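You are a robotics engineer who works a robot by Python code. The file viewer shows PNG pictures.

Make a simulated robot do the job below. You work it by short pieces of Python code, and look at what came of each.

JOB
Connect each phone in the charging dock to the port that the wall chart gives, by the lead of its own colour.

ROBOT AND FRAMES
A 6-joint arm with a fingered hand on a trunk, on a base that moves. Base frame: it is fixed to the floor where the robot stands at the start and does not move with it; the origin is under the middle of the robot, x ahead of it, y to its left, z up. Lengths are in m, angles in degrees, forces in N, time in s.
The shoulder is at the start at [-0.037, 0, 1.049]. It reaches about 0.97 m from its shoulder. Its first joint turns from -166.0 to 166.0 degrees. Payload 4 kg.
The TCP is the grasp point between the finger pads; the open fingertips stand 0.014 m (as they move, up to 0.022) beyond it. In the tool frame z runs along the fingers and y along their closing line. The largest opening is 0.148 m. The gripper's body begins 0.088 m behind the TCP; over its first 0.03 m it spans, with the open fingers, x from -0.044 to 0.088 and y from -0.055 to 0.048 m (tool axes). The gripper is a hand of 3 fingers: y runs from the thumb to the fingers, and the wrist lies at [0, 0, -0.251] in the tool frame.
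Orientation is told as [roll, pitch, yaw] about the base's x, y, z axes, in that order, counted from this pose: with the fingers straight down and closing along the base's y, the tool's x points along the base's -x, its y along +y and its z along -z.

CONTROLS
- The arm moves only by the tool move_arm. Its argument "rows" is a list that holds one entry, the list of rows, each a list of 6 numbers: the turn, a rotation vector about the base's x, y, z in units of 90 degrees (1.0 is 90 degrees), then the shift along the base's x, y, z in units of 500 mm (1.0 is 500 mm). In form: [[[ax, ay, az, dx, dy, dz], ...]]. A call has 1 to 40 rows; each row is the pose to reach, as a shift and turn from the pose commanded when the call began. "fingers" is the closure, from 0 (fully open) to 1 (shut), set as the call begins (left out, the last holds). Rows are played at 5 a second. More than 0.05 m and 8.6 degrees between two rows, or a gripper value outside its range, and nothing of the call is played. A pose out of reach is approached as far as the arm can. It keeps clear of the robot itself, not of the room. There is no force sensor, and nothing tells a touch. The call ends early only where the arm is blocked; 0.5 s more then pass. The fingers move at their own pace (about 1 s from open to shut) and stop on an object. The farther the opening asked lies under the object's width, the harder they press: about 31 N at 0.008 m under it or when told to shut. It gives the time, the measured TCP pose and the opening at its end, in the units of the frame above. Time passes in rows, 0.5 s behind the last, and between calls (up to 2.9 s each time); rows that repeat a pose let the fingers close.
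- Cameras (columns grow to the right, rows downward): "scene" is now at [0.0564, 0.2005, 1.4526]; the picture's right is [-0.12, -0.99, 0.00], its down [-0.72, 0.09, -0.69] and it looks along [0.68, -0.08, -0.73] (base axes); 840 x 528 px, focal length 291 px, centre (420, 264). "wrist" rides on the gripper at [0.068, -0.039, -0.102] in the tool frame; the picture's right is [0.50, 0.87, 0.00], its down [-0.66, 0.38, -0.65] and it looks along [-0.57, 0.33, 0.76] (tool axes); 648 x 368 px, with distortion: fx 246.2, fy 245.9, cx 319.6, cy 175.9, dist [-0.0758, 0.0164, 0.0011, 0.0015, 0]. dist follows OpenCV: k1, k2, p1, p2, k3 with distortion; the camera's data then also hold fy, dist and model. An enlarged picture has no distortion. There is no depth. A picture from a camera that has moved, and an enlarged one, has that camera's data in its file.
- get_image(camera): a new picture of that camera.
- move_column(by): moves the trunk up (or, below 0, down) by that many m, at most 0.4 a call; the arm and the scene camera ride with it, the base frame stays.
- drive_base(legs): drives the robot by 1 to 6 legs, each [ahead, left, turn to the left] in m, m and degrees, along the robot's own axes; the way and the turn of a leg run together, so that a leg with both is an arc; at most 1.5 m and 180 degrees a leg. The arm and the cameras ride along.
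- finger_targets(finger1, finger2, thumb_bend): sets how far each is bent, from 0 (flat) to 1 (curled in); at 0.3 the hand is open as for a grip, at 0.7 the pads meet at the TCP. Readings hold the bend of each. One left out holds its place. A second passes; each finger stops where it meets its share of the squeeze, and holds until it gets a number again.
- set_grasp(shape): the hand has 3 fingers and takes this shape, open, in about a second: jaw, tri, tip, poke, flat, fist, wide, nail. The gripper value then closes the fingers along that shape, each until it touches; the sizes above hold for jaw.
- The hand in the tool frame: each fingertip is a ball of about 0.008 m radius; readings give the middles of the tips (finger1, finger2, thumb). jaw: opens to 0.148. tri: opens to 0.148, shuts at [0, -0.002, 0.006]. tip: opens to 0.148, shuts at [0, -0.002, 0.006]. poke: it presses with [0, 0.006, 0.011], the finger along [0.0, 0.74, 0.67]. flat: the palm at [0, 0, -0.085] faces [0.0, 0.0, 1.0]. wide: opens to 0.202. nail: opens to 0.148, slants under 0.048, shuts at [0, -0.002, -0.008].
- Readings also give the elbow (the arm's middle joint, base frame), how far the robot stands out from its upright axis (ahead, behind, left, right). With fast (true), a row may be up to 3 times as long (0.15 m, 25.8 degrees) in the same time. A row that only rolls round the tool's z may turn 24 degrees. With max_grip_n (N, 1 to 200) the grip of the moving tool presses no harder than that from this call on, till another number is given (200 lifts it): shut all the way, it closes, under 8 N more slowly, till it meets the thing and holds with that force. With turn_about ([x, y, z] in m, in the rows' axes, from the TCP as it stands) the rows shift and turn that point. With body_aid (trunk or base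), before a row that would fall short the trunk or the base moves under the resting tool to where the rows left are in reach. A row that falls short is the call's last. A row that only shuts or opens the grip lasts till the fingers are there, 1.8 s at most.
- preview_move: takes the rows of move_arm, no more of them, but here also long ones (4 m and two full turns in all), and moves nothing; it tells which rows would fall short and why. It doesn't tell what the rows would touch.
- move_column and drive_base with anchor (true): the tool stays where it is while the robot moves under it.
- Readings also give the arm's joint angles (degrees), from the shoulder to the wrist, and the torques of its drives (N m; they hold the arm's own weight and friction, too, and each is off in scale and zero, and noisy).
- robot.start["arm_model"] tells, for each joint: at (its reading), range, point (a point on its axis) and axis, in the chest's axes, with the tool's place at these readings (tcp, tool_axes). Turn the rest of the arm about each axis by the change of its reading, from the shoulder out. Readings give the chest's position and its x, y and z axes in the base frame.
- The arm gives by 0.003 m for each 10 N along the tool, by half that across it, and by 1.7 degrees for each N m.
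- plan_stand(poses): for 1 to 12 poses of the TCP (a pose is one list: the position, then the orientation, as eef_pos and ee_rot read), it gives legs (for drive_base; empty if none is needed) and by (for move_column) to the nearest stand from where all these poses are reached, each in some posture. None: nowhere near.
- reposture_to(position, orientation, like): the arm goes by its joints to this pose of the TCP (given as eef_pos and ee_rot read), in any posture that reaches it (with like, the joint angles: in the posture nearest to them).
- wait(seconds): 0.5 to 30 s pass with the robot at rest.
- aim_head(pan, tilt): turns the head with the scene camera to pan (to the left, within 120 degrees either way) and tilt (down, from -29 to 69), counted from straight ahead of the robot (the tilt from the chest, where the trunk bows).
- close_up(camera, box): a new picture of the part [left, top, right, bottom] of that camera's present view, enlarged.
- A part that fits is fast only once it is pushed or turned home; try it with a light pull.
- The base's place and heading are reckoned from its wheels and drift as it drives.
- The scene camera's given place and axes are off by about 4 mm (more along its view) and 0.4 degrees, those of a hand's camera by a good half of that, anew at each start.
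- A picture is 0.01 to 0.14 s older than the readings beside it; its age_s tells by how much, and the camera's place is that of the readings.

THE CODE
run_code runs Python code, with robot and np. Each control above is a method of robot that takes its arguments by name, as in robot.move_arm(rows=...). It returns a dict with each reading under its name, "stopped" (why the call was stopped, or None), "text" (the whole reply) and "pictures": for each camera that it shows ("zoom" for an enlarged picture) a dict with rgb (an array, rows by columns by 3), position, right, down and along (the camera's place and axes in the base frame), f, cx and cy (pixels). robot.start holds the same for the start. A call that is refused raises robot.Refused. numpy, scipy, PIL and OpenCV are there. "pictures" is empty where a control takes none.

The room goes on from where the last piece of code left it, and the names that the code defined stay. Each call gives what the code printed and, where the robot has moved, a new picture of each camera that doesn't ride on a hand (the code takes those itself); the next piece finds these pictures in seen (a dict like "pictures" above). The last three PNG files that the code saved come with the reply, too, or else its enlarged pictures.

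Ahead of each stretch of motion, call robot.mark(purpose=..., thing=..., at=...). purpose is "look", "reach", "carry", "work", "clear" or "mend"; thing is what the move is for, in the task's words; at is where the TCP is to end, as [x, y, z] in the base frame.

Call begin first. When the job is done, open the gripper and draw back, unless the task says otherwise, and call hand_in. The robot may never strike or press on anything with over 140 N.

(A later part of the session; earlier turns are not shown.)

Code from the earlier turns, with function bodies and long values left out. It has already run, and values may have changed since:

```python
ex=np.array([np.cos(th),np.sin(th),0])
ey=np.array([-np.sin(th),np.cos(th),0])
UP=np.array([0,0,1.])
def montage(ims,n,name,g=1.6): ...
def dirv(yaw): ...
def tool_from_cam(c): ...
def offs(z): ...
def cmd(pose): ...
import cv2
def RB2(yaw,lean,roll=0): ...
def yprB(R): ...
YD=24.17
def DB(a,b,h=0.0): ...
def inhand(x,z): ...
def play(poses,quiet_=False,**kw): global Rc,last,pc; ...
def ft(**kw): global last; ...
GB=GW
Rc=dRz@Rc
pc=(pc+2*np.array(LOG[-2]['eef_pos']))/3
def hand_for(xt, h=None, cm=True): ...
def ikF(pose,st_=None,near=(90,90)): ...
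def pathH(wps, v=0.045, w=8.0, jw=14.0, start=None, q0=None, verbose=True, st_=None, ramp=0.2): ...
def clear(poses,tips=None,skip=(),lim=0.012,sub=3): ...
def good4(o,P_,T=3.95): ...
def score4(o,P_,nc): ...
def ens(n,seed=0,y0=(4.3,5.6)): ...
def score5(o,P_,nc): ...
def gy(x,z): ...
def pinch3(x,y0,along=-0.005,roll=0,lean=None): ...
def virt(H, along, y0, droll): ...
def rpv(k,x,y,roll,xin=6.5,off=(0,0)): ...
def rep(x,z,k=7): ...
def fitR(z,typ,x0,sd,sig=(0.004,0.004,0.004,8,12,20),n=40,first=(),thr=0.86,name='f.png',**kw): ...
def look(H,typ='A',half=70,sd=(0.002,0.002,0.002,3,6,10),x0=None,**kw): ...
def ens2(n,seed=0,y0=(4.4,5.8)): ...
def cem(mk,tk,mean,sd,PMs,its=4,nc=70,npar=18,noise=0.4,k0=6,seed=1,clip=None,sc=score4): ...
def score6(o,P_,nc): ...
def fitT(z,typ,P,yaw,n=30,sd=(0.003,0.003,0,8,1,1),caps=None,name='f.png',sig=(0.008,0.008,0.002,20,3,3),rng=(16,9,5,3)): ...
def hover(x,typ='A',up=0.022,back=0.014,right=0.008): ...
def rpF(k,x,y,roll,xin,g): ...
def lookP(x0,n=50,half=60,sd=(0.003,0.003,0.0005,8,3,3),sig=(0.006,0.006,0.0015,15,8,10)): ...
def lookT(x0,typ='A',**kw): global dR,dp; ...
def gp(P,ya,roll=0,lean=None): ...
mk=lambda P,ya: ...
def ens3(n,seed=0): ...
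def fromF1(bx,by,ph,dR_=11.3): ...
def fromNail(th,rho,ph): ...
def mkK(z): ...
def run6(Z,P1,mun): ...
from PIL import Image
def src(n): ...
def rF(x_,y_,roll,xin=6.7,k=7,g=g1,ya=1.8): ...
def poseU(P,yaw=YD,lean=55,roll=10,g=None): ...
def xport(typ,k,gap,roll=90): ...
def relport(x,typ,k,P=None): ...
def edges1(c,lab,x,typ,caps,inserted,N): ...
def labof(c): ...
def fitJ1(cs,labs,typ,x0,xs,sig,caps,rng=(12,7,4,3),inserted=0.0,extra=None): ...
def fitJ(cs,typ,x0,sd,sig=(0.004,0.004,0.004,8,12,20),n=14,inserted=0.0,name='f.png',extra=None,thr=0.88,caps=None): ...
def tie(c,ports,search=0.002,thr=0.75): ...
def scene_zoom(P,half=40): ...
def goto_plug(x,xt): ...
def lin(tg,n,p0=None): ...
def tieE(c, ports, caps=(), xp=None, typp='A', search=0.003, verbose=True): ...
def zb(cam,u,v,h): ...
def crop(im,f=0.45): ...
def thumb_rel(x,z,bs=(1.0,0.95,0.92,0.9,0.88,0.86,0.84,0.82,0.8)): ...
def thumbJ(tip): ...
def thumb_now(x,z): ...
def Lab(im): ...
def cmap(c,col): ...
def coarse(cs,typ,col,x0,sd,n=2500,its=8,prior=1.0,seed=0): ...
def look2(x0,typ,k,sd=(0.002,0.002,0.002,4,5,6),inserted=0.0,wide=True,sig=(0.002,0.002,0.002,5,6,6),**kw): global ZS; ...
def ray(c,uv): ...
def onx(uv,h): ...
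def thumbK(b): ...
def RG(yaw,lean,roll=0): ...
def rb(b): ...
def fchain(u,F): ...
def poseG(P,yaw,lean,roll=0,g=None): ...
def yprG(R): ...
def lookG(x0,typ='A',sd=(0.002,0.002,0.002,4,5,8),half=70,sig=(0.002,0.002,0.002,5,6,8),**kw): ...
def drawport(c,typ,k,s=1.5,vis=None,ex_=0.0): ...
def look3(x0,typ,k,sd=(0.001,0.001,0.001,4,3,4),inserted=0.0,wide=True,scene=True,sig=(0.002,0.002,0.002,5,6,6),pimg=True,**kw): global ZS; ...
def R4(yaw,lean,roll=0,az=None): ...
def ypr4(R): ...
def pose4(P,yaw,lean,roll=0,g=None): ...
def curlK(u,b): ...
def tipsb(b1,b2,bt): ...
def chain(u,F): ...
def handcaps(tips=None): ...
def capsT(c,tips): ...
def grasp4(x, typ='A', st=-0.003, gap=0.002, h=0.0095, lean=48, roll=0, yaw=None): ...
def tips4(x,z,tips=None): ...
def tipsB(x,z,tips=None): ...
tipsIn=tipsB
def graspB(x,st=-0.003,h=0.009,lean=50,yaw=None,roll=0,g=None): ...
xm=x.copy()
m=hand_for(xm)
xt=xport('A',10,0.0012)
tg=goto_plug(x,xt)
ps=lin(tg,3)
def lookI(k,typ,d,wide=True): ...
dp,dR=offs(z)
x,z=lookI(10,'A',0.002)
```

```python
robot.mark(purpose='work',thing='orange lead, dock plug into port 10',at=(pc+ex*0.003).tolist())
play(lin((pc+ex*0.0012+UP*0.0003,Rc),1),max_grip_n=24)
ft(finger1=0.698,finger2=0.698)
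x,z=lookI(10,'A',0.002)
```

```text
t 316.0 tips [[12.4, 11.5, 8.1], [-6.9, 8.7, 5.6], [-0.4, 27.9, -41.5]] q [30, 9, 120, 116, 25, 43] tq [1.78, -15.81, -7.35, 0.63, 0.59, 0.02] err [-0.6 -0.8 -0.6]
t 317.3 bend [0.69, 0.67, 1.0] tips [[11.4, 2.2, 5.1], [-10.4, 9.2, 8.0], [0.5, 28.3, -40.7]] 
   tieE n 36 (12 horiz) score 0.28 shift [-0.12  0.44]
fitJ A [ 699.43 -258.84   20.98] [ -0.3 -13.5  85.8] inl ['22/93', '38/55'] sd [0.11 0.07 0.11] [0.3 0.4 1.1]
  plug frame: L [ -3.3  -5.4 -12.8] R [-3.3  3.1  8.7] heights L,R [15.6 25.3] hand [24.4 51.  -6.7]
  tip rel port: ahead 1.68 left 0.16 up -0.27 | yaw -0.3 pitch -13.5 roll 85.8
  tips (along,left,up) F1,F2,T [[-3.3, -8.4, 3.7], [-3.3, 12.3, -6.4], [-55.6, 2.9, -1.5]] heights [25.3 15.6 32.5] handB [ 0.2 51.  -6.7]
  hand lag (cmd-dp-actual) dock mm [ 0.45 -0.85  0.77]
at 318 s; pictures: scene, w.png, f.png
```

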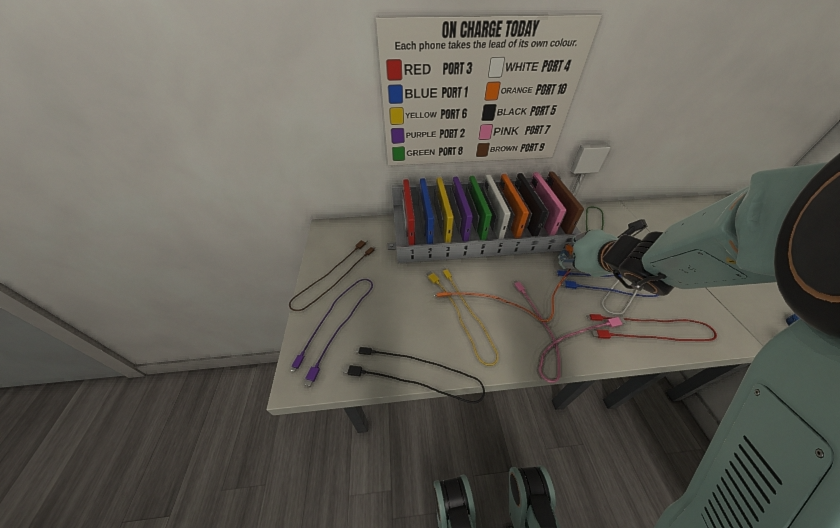

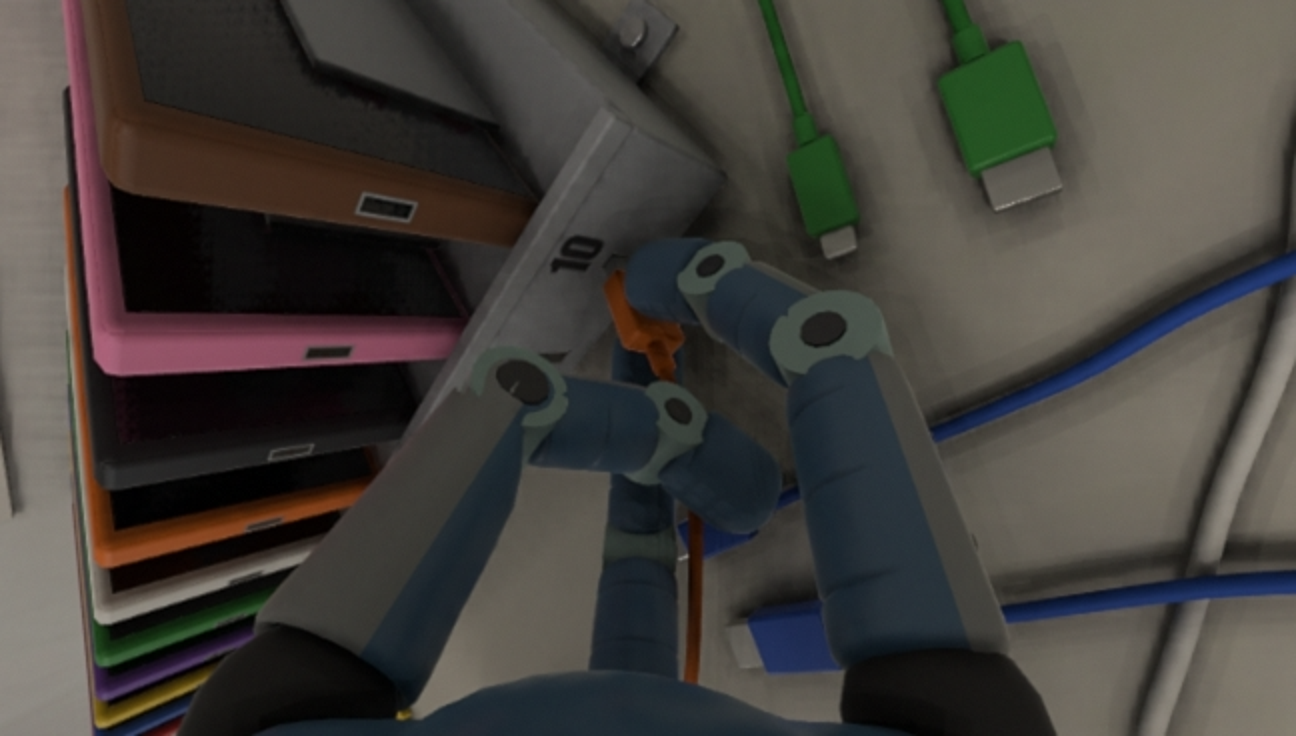

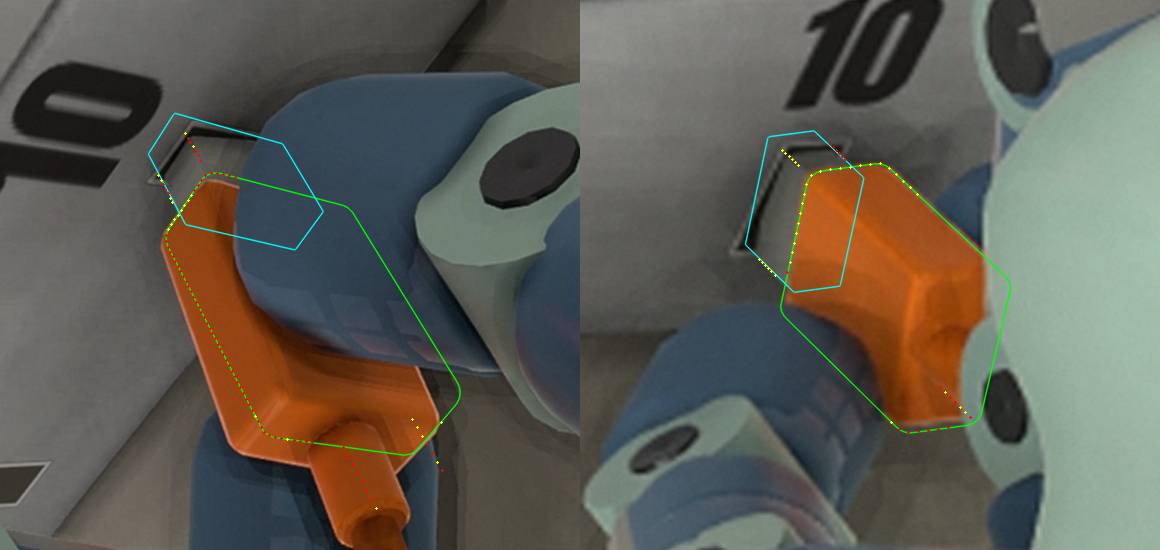

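```python
x0=xport('A',10,-0.003);x0[3]+=-8;x0[4]=-15;x0[2]+=0.005;x0[:3]+=ey*0.002
x,z=look2(x0,'A',10,sd=(0.002,0.002,0.002,6,6,6),inserted=0.005,sig=(0.003,0.003,0.003,8,8,8));tipsIn(x,z)
Image.fromarray(np.vstack([cv2.resize(np.clip(c['rgb']*1.7,0,255).astype(np.uint8),(1296,744),interpolation=cv2.INTER_CUBIC) for c in(z,ZS)])).save('z.png')
```

```text
tieE n 36 (12 horiz) score 0.28 shift [-0.14  0.44]
fitJ A [ 698.74 -257.62   22.22] [ -5.2 -17.3  83.9] inl ['78/92', '36/41'] sd [0.05 0.06 0.07] [0.3 0.3 0.8]
  plug frame: L [ -2.7  -6.6 -11.5] R [-1.7  1.7 10. ] heights L,R [15.6 25.3] hand [24.4 51.  -6.7]
  tip rel port: ahead 0.55 left -0.27 up -0.32 | yaw -5.2 pitch -17.3 roll 83.9
  tips (along,left,up) F1,F2,T [[-1.7, -9.8, 2.7], [-2.7, 10.7, -7.8], [-54.3, -2.9, -6.1]] heights [25.3 15.6 32.5] handB [ 0.2 51.  -6.7]
at 318 s; pictures: w.png, f.png, z.png
```

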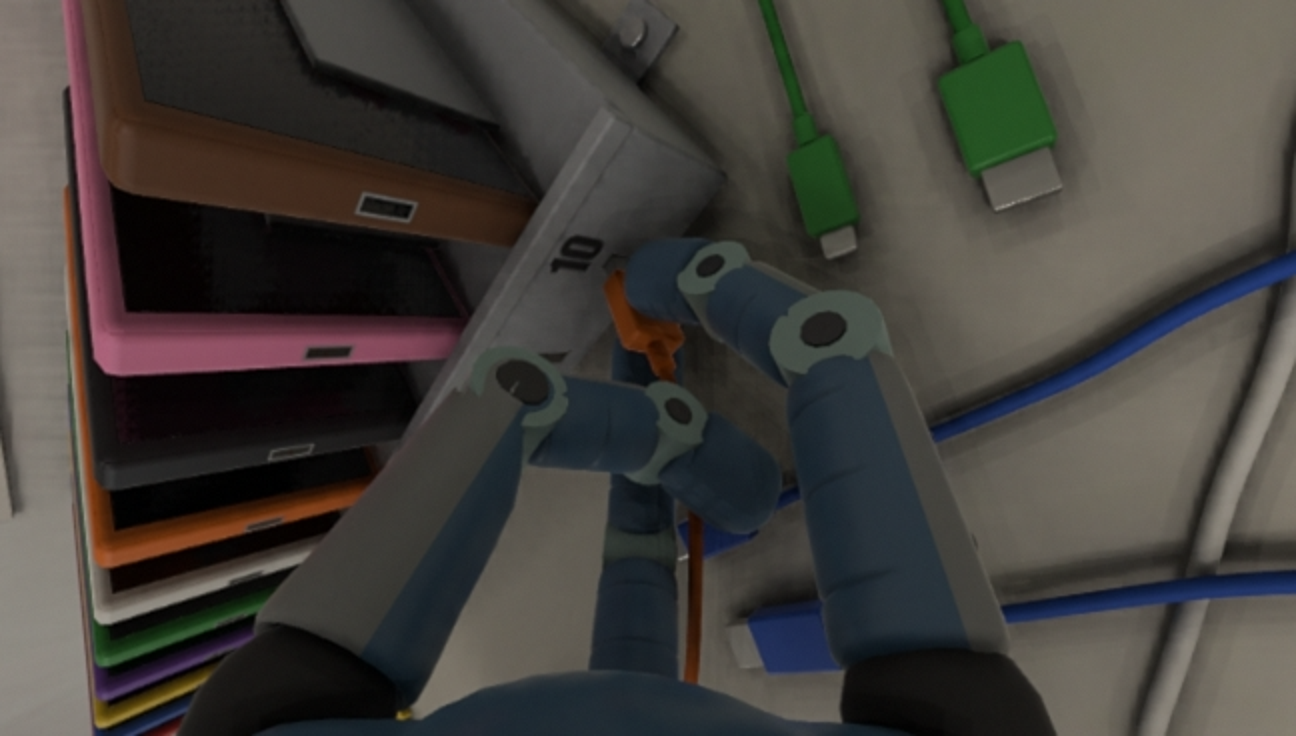

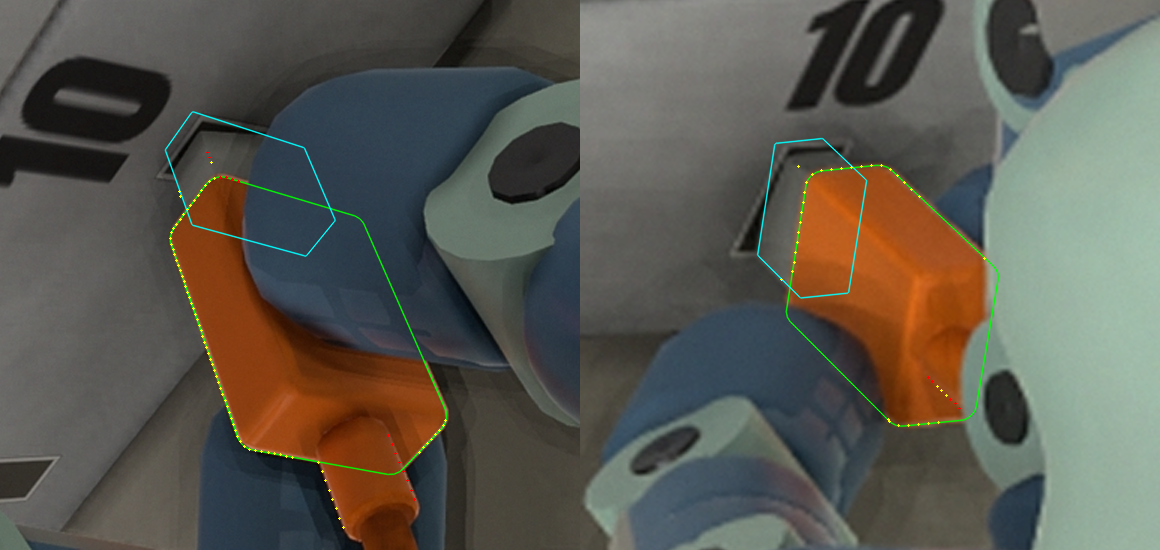

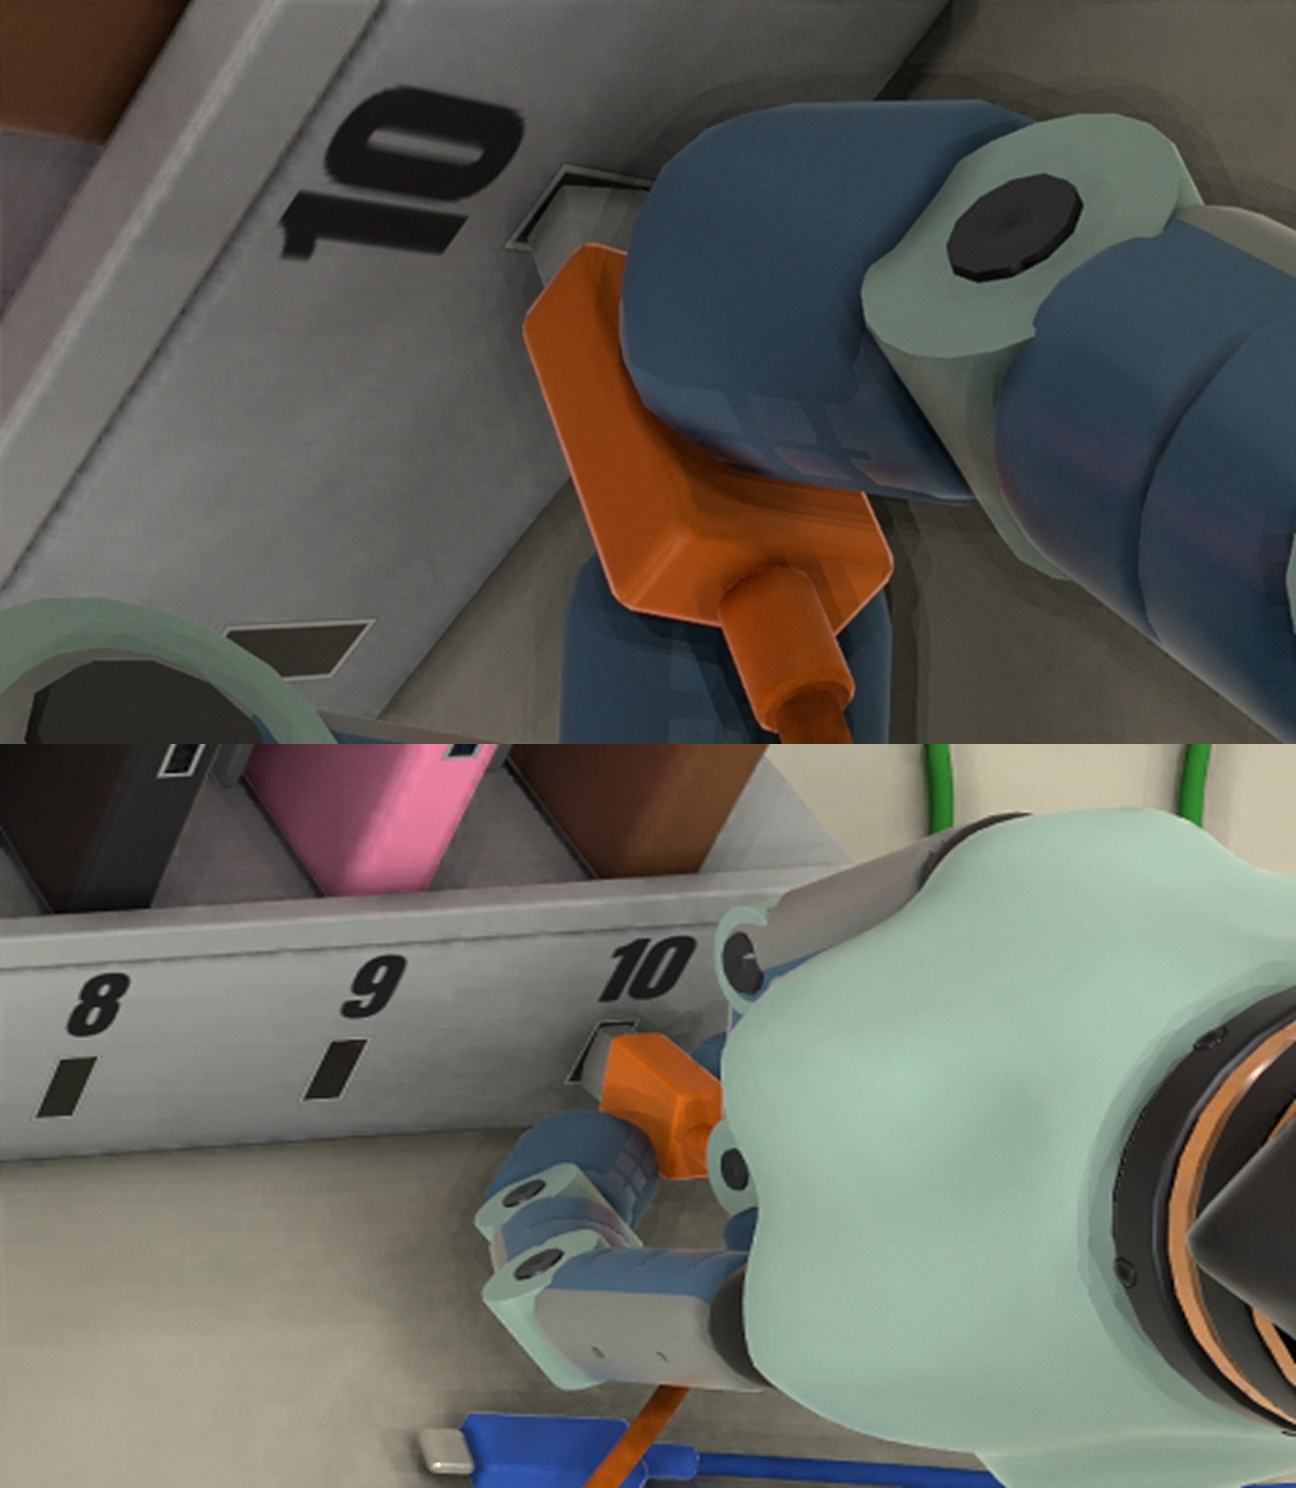

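```python
W=robot.get_image(camera='wrist')['pictures']['wrist']
def enh(c,s=1.0):
    a=c['rgb'].astype(np.float32);lo,hi=np.percentile(a,0.5),np.percentile(a,99.7);a=np.clip((a-lo)/(hi-lo),0,1)**0.7*255
    return cv2.resize(a.astype(np.uint8),None,fx=s,fy=s,interpolation=cv2.INTER_CUBIC)
def zbox(cam,u,v,h): return robot.close_up(camera=cam,box=[u-h,v-h*0.57,u+h,v+h*0.57])['pictures']['zoom']
ims=[enh(zbox('wrist',505,85,45)),enh(zbox('wrist',385,318,45)),enh(zbox('wrist',278,180,30)),enh(zbox('wrist',192,104,30))]
S=robot.get_image(camera='scene')['pictures']['scene']
ims2=[enh(zbox('scene',u,v,22)) for u,v in((311,380),(349,371),(430,273),(595,334),(430,255),(500,250))]
montage(ims,2,'a.png',1.0);montage(ims2,2,'b.png',0.75)
```

```text
at 318 s; pictures: a.png, b.png
```

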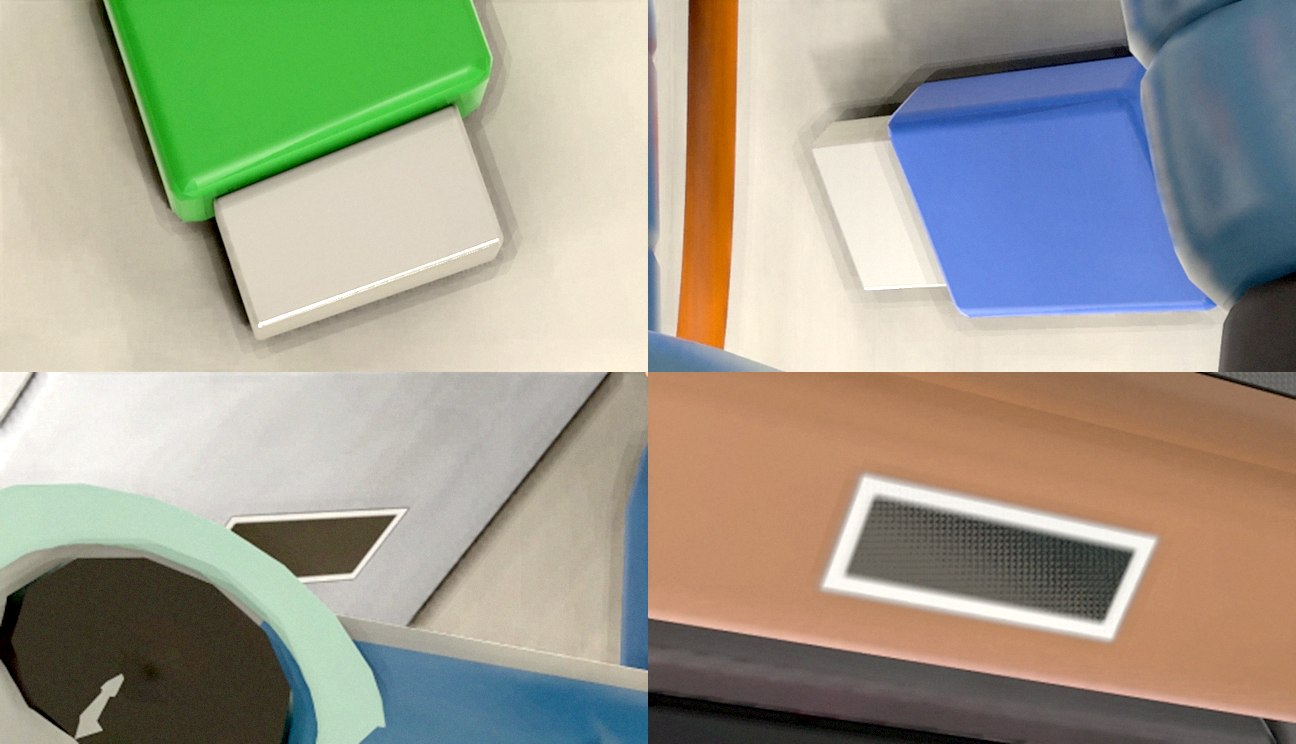

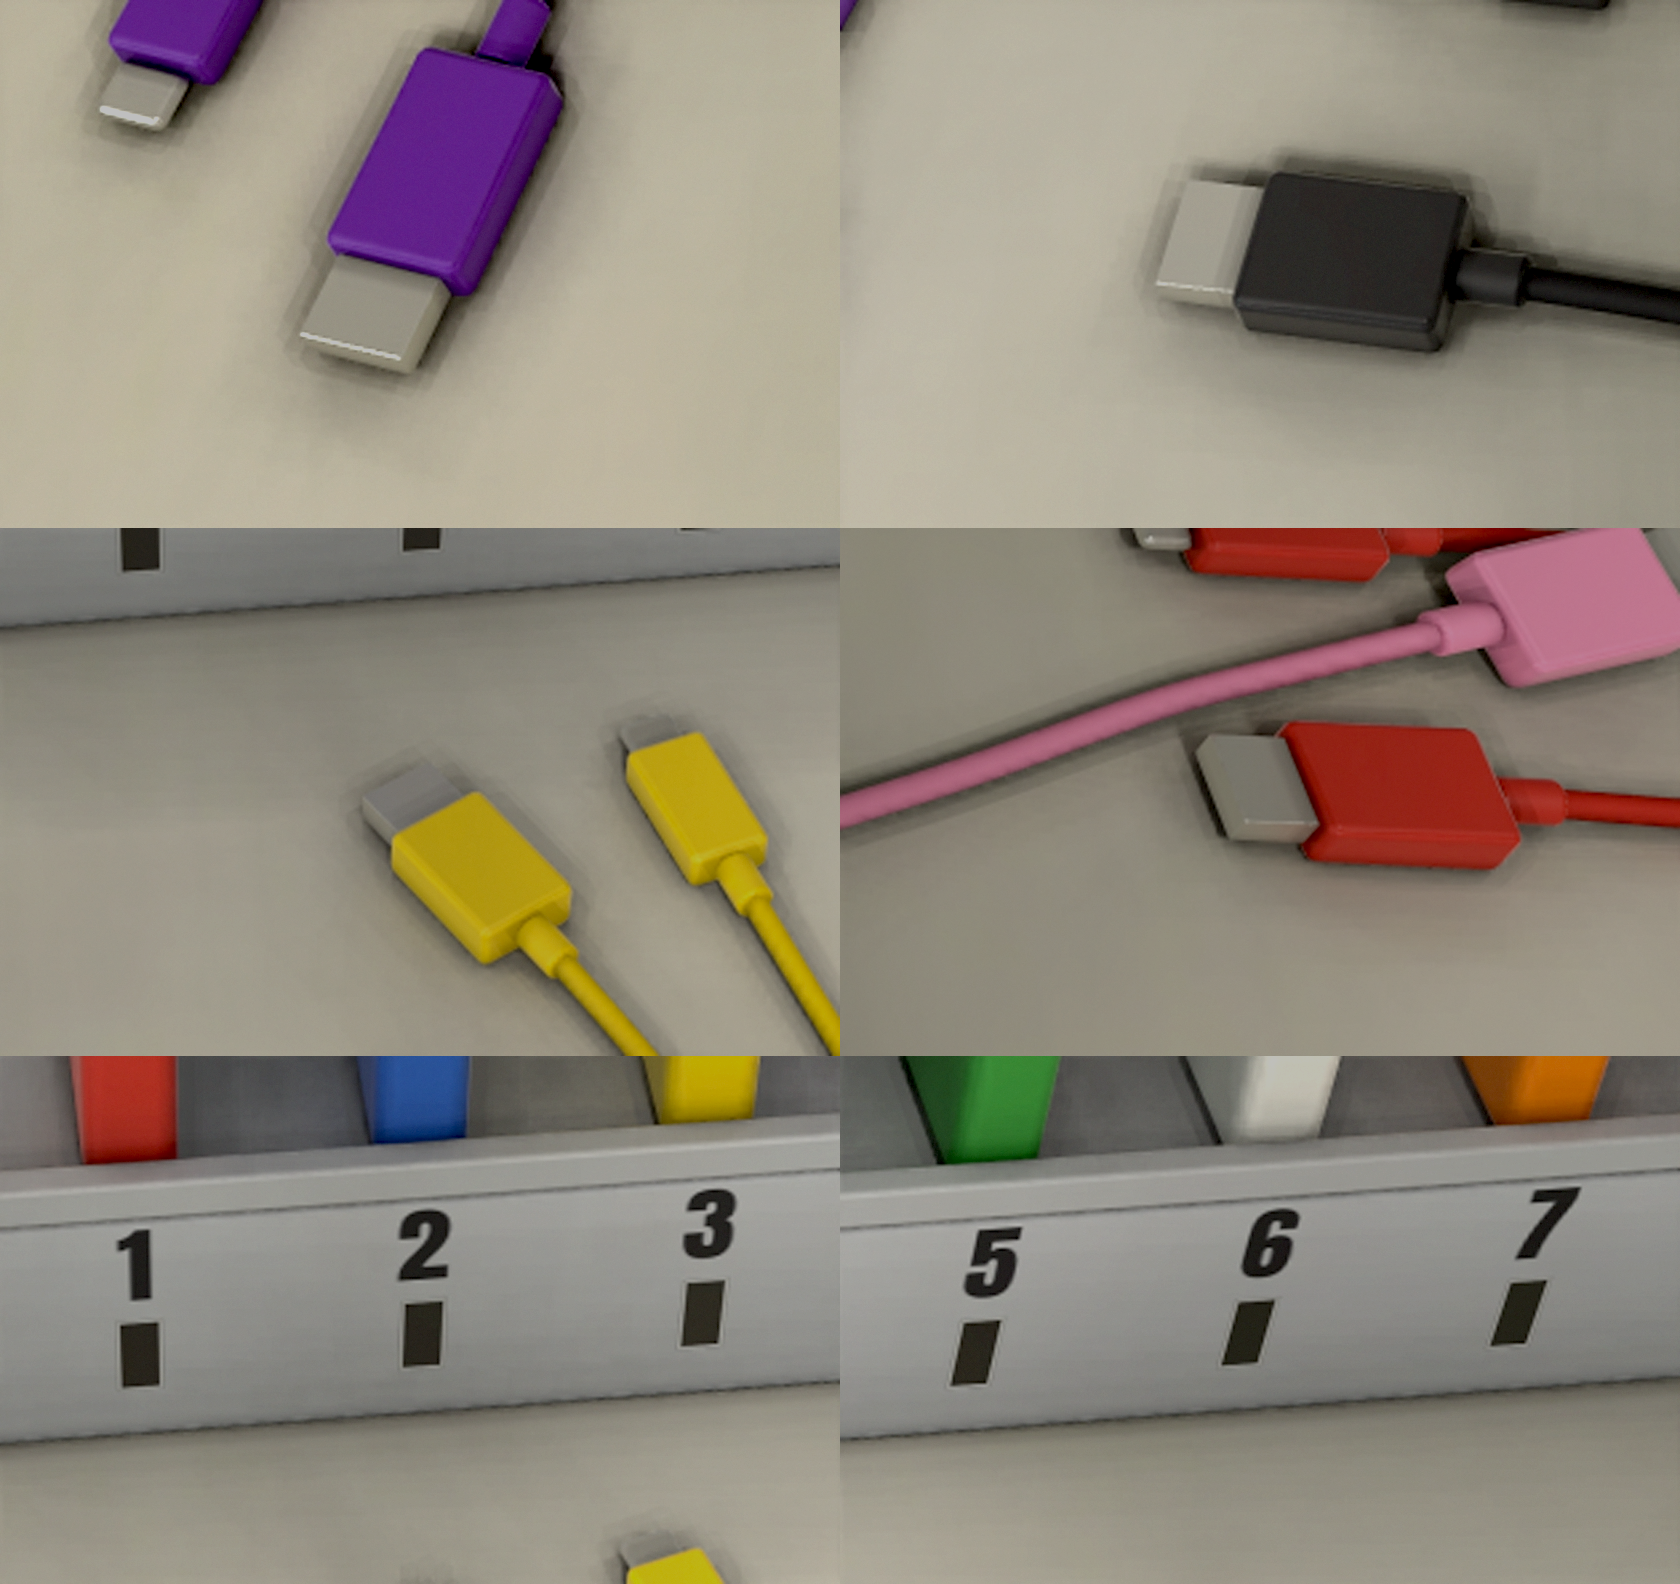

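```python
robot.mark(purpose='mend',thing='orange lead, dock plug',at=pc.tolist())
play(lin((pc-UP*0.0012,Rc),1),max_grip_n=10)
ft(finger1=0.68,finger2=0.69)
x0=x.copy();x0[4]=-8;x0[2]-=0.003;x0[3]=YD-2;x0[5]=90
x,z=look2(x0,'A',10,sd=(0.002,0.002,0.003,6,8,10),inserted=0.003,sig=(0.003,0.003,0.003,8,8,8));tipsIn(x,z)
```

```text
t 318.3 tips [[8.6, -2.3, 4.0], [-12.4, 2.4, 7.2], [0.1, 27.3, -42.2]] q [30, 9, 120, 116, 25, 43] tq [1.75, -16.41, -7.37, 0.53, 0.67, 0.07] err [-0.9 -0.5 -0.8]
t 319.3 bend [0.68, 0.7, 1.0] tips [[14.6, 0.8, 3.2], [-5.9, 7.2, 5.1], [-0.1, 26.2, -43.0]] 
   tieE n 38 (12 horiz) score 0.27 shift [0.05 0.14]
fitJ A [ 696.85 -260.12   22.16] [-12.6 -19.3  67.9] inl ['89/100', '29/37'] sd [0.05 0.07 0.09] [0.3 0.3 0.9]
  plug frame: L [-3.6 -1.5 -9.8] R [ 0.   1.1 11.3] heights L,R [18.5 27.1] hand [24.4 50.9 -6.8]
  tip rel port: ahead -1.94 left -5.19 up -1.05 | yaw -12.6 pitch -19.3 roll 67.9
  tips (along,left,up) F1,F2,T [[0.0, -10.0, 5.2], [-3.6, 8.5, -5.1], [-53.5, -6.2, -5.4]] heights [27.1 18.5 34.7] handB [ 0.3 50.9 -6.8]
at 321 s; pictures: scene, w.png, f.png
```

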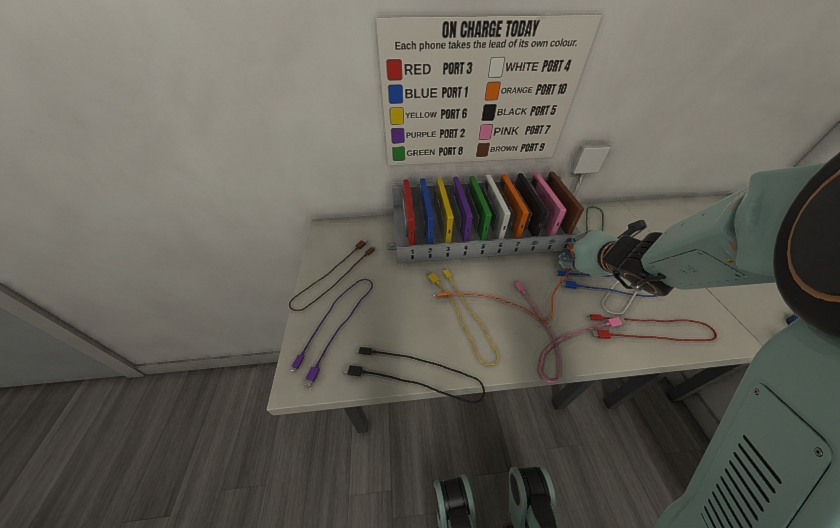

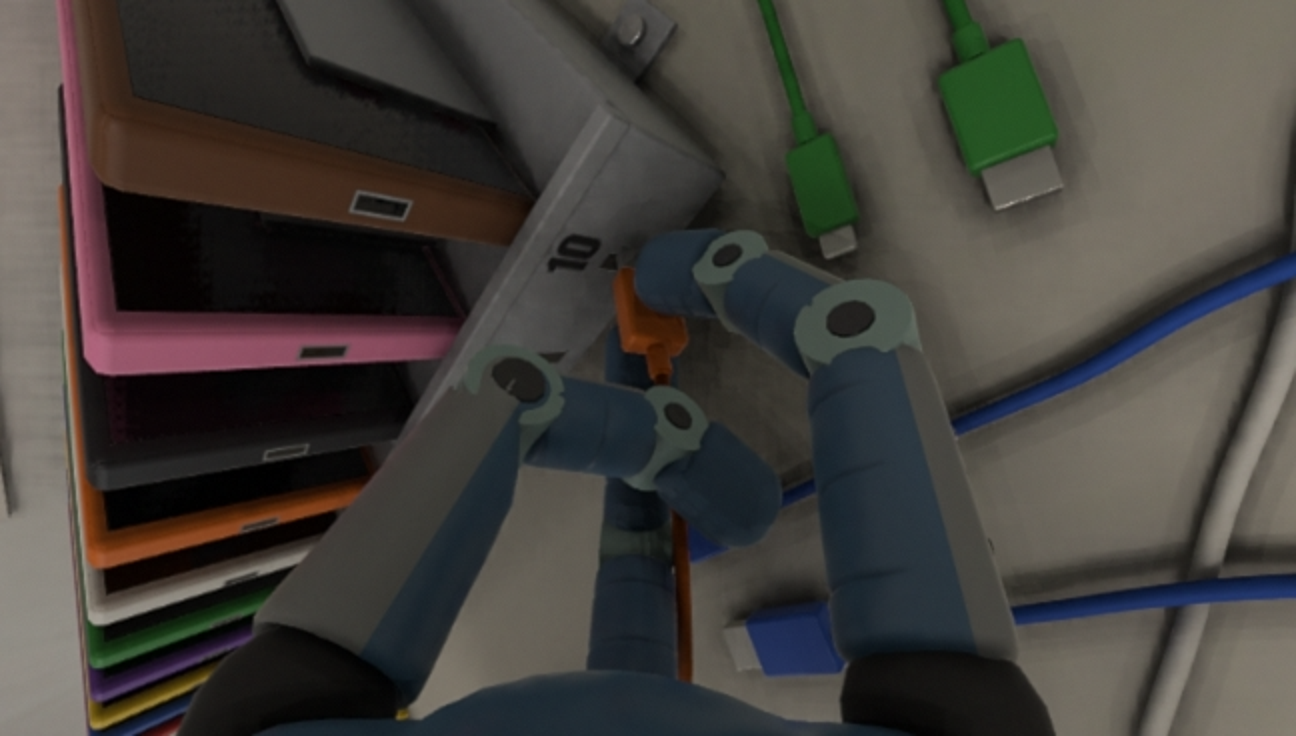

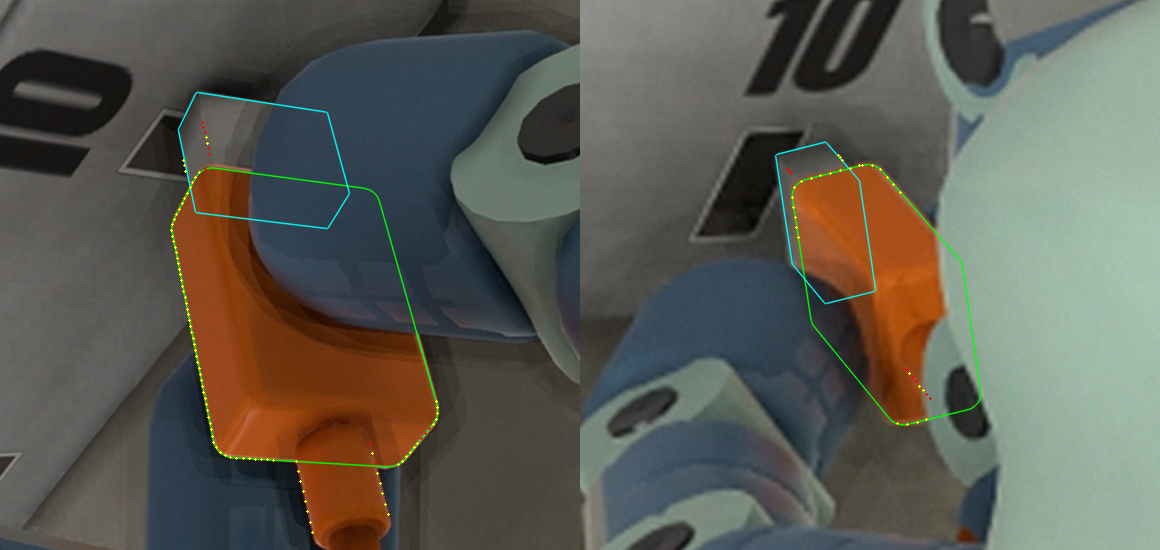

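```python
robot.mark(purpose='mend',thing='orange lead, dock plug',at=(pc-ex*0.008).tolist())
R_=RB2(YD,53,0);P_=pc+Rc@GB-ex*0.009
play(lin((P_-dR@R_@GB,dR@R_),3),max_grip_n=6)
ft(finger1=0.683,finger2=0.683)
x0=x.copy();x0[:3]+=-ex*0.010-UP*0.002;x0[3]=YD-4;x0[5]=85;x0[4]=-17
x,z=look2(x0,'A',10,sd=(0.003,0.003,0.003,8,8,12),sig=(0.003,0.003,0.003,8,8,8));tipsIn(x,z)
```

```text
t 321.8 tips [[12.8, 0.6, 4.9], [-9.6, 4.9, 6.9], [0.3, 27.0, -41.7]] q [33, 10, 121, 113, 32, 49] tq [2.22, -15.25, -6.31, 0.52, 0.46, 0.06] err [ 0.8 -0.6 -0.5]
t 323.0 bend [0.68, 0.66, 1.0] tips [[10.5, 5.1, 4.9], [-10.5, 9.6, 7.1], [0.3, 27.0, -41.7]] 
   tieE n 72 (24 horiz) score 0.39 shift [ 0.02 -0.02]
fitJ A [ 687.8  -256.24   17.28] [-7.7 -7.3 74.3] inl ['90/106', '88/102'] sd [0.03 0.04 0.04] [0.1 0.2 0.5]
  plug frame: L [-3.8  0.9 -9.1] R [-0.8  0.5 12.3] heights L,R [16.2 21.2] hand [24.1 53.2 -0.3]
  tip rel port: ahead -9.73 left 0.18 up -1.80 | yaw -7.7 pitch -7.3 roll 74.3
  tips (along,left,up) F1,F2,T [[-0.8, -11.7, 3.9], [-3.8, 9.0, -1.6], [-53.0, -8.1, 7.6]] heights [21.2 16.2 31.6] handB [-0.1 53.2 -0.3]
at 323 s; pictures: scene, w.png, f.png
```

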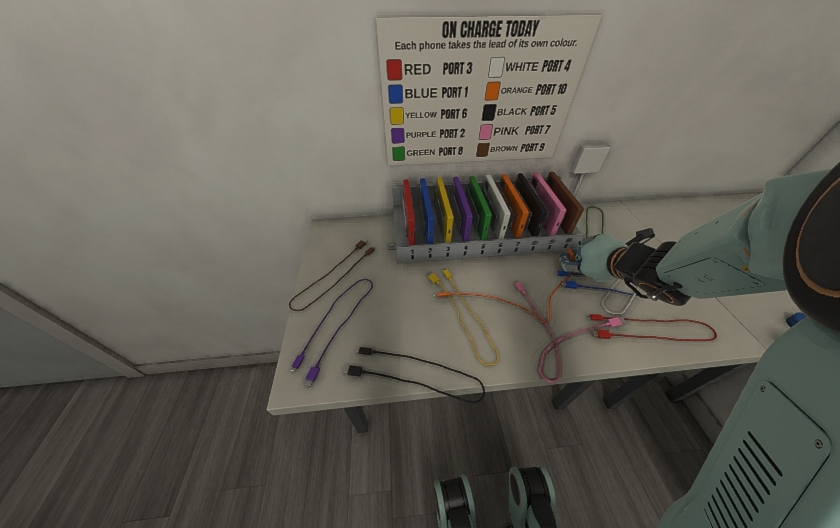

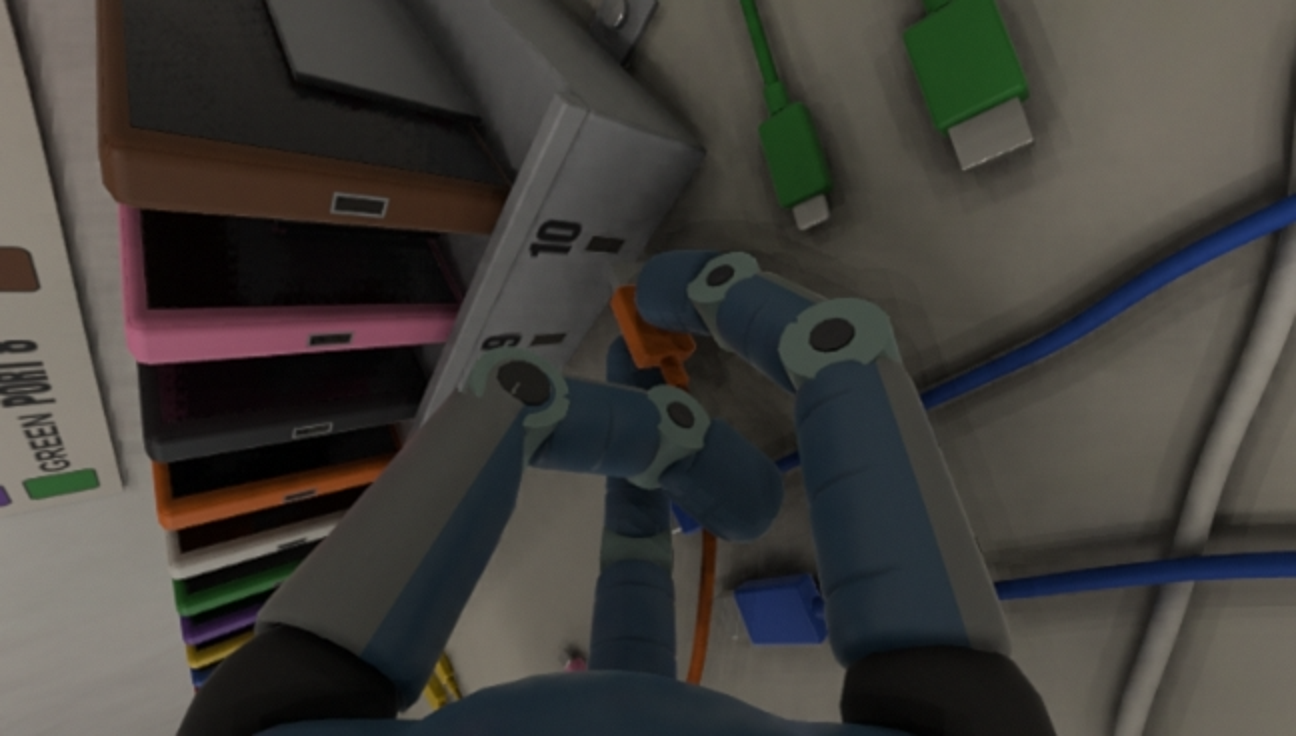

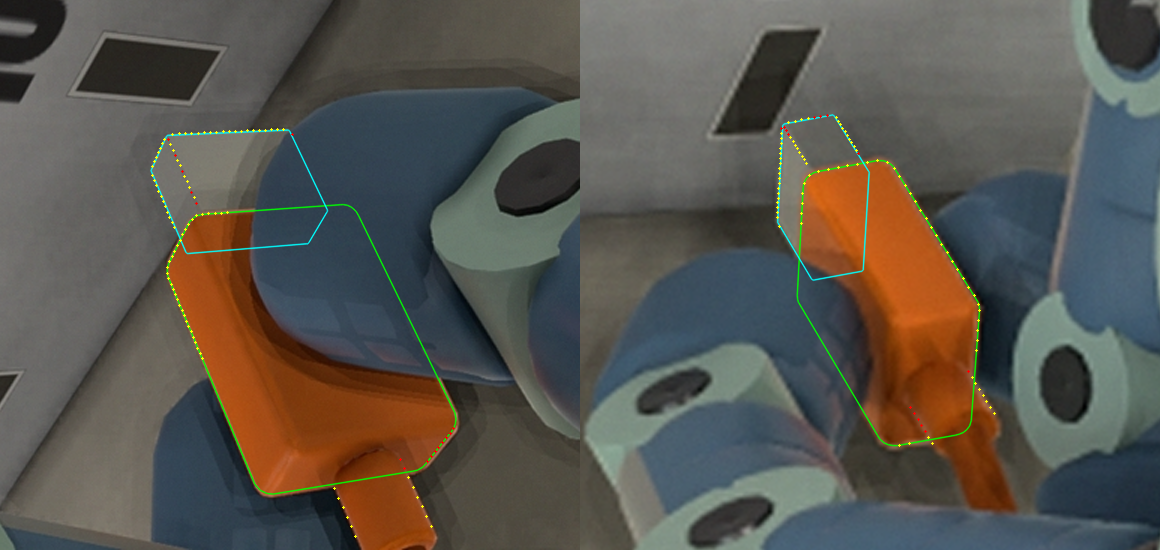

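```python
xt=xport('A',10,0.003);xt[4]=-2;tg=goto_plug(x,xt);ps=lin(tg,5);clear(ps);print(yprB(tg[1])-[YD,0,0])
robot.mark(purpose='carry',thing='orange lead, dock plug to port 10',at=tg[0].tolist())
play(ps,max_grip_n=12)
ft(finger1=0.69,finger2=0.685,thumb_bend=0.84)
x,z=look2(xt,'A',10,sd=(0.002,0.002,0.002,5,6,8));tipsIn(x,z);thumb_rel(x,z,(0.84,0.82,0.8,0.78))
```

```text
clearance {'table': (np.float64(3.9), 'F1m', 4)}
[ 7.1964 60.4552 14.6725]
t 324.5 tips [[7.9, -1.7, 2.9], [-11.9, 13.7, 8.4], [0.3, 27.0, -41.7]] q [40, 18, 116, 104, 54, 60] tq [3.37, -18.08, -6.05, 0.73, 0.57, 0.08] err [-0.9  1.3 -1.3]
t 326.2 bend [0.69, 0.67, 0.89] tips [[8.8, 3.8, 6.9], [-11.4, 5.6, 5.4], [0.3, 16.6, -16.3]] 
no ports in view
   tieE n 26 (11 horiz) score 0.45 shift [0.08 2.49]
fitJ A [ 691.17 -260.34   15.61] [ -8.5 -17.   87.3] inl ['6/6', '3/6'] sd [0.74 0.73 0.55] [3.3 1.7 5.2]
  plug frame: L [ -3.7   6.9 -10.3] R [4.8 4.2 7.9] heights L,R [22.8 18.5] hand [31.6 60.5 14.7]
  tip rel port: ahead -7.13 left -4.11 up -6.86 | yaw -8.5 pitch -17.0 roll 87.3
  tips (along,left,up) F1,F2,T [[4.8, -7.7, 4.5], [-3.7, 10.7, 6.4], [-22.4, -7.2, -1.3]] heights [18.5 22.8 20.9] handB [ 7.5 60.5 14.7]
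0.84 tip [-24.9  -8.1   0.7] joint [-21.9 -10.9  22.5]
0.82 tip [-21.5  -7.2   2.5] joint [-19.  -10.2  24.3]
0.8 tip [-18.2  -6.4   4.2] joint [-15.8  -9.4  26.2]
0.78 tip [-14.5  -5.5   6.8] joint [-13.5  -9.   28.6]
at 326 s; pictures: scene, w.png, f.png
```

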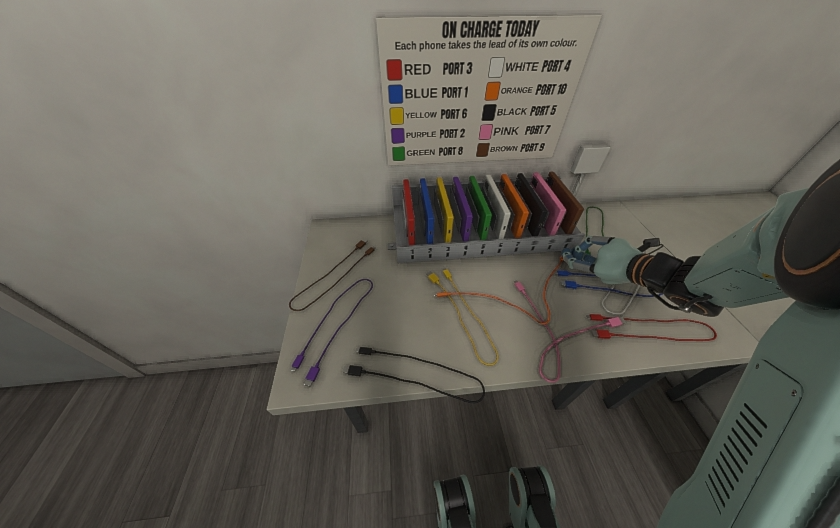

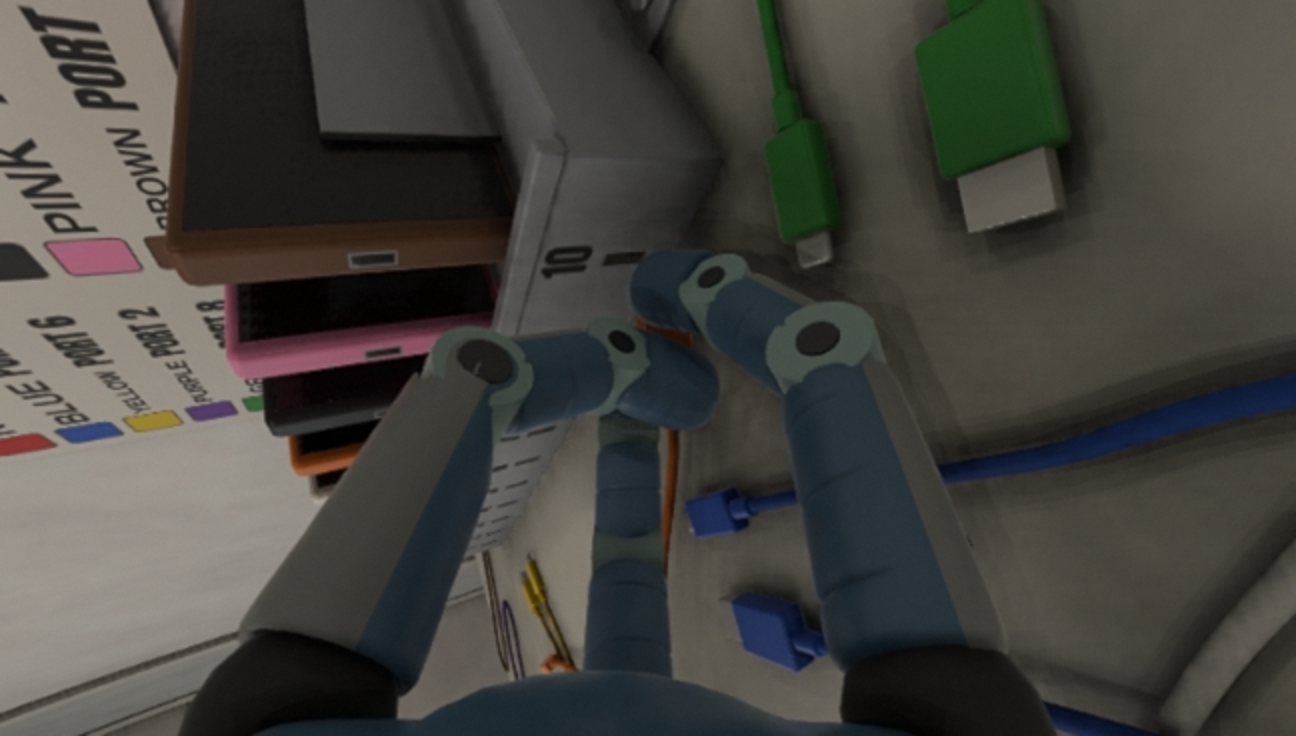

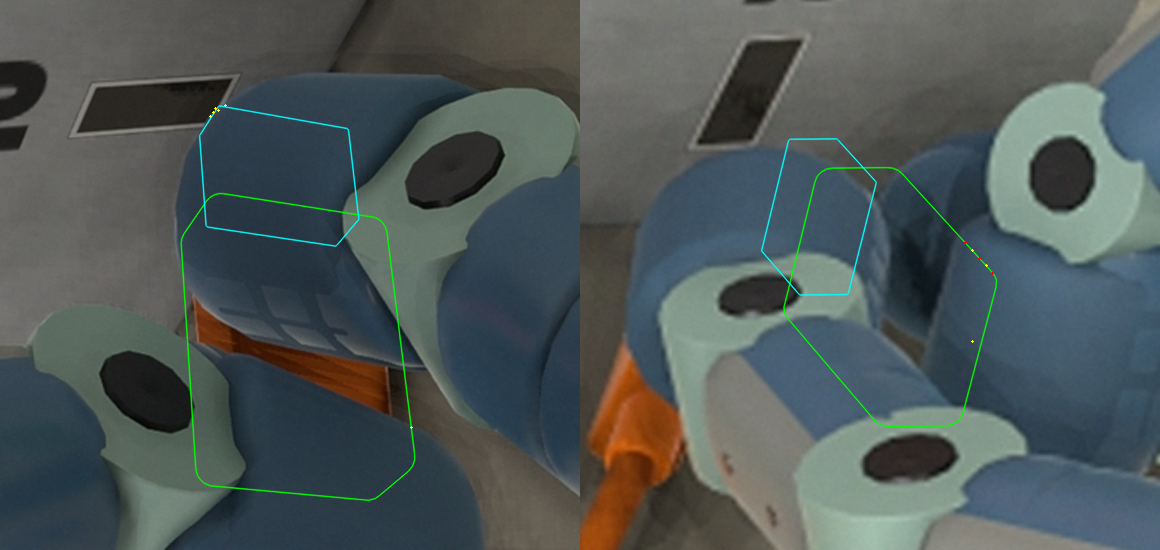

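```python
xo=np.r_[DB(0.693,-0.247,0.0076),YD-38,0,90]
g=graspB(xo,yaw=YD-25,lean=53);hv=cmd((g[0]+UP*0.03-dirv(xo[3])*0.01,g[1]))
ps=pathH([pc+Rc@GB+UP*0.016-ex*0.003,(hv[0],hv[1],ikF(hv,near=(60,130)))]);res=clear(ps)
robot.mark(purpose='mend',thing='orange lead, dock plug',at=hv[0].tolist())
play(ps,max_grip_n=13)
ft(finger1=0.645,finger2=0.645,thumb_bend=1.0)
x,z=lookG(xo,sd=(0.006,0.006,0.0002,10,0.5,1),sig=(0.002,0.002,0.0005,5,2,4))
```

```text
rows 10 way [[40, 18, 116, 105, 54, 59], [18, 3, 125, 18, -14, 171]] J2min 3 J3max 125
clearance {'table': (np.float64(5.1), 'F1m', 0)}
t 328.1 tips [[8.8, 3.8, 6.9], [-10.1, 6.7, 6.2], [-0.2, 15.5, -22.1]] q [21, 4, 118, 52, 1, 132] tq [2.27, -14.7, -6.73, 0.19, -0.46, 0.03] err [ 8.9 -9.6 -0.8]
t: 328.1
eef_pos: [0.7284, 0.0516, 0.8477]
ee_rot: [-44.9, 2.0, 92.6]
opening: 0.0174
shape: fingers
bend: [0.69, 0.68, 0.85]
fingertips: [[0.0088, 0.0038, 0.0069], [-0.0101, 0.0067, 0.0062], [-0.0002, 0.0155, -0.0221]]
joint angles: [20.8, 4.1, 0.0, 117.8, 51.5, 0.9, 131.8]
joint torques: [2.27, -14.7, -0.32, -6.73, 0.19, -0.46, 0.03]
elbow: [0.2776, 0.0499, 1.2403]
out of reach, approached as far as the arm can: row 8 (row 8: the arm can't take that pose from this posture; short by 0.006 m and 4.0 degrees)
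joints allow a turn about the tool's z of: [100.0, -350.0]
trunk travel left (down, up): [-0.05, 0.267]
robot x, y, heading: [0.1574, 0.0183, 24.6]
stands out: [0.552, 0.314, 0.344, 0.273]
chest position: [0.1099, -0.006, 0.9018]
chest axes: [[0.8826, 0.4067, -0.2361], [-0.4185, 0.9082, -0.0001], [0.2144, 0.0989, 0.9717]]
head pan, tilt: [-6.8, 46.6]
Traceback (most recent call last):
  File "code276", line 5, in <module>
    play(ps,max_grip_n=13)
    ~~~~^^^^^^^^^^^^^^^^^^
  File "code101", line 17, in play
    print(r['text']);pc,Rc=np.array(r['eef_pos']),Rof(r);raise RuntimeError('move fell short')
                                                         ^^^^^^^^^^^^^^^^^^^^^^^^^^^^^^^^^^^^^
RuntimeError: move fell short
at 328 s; pictures: scene
```

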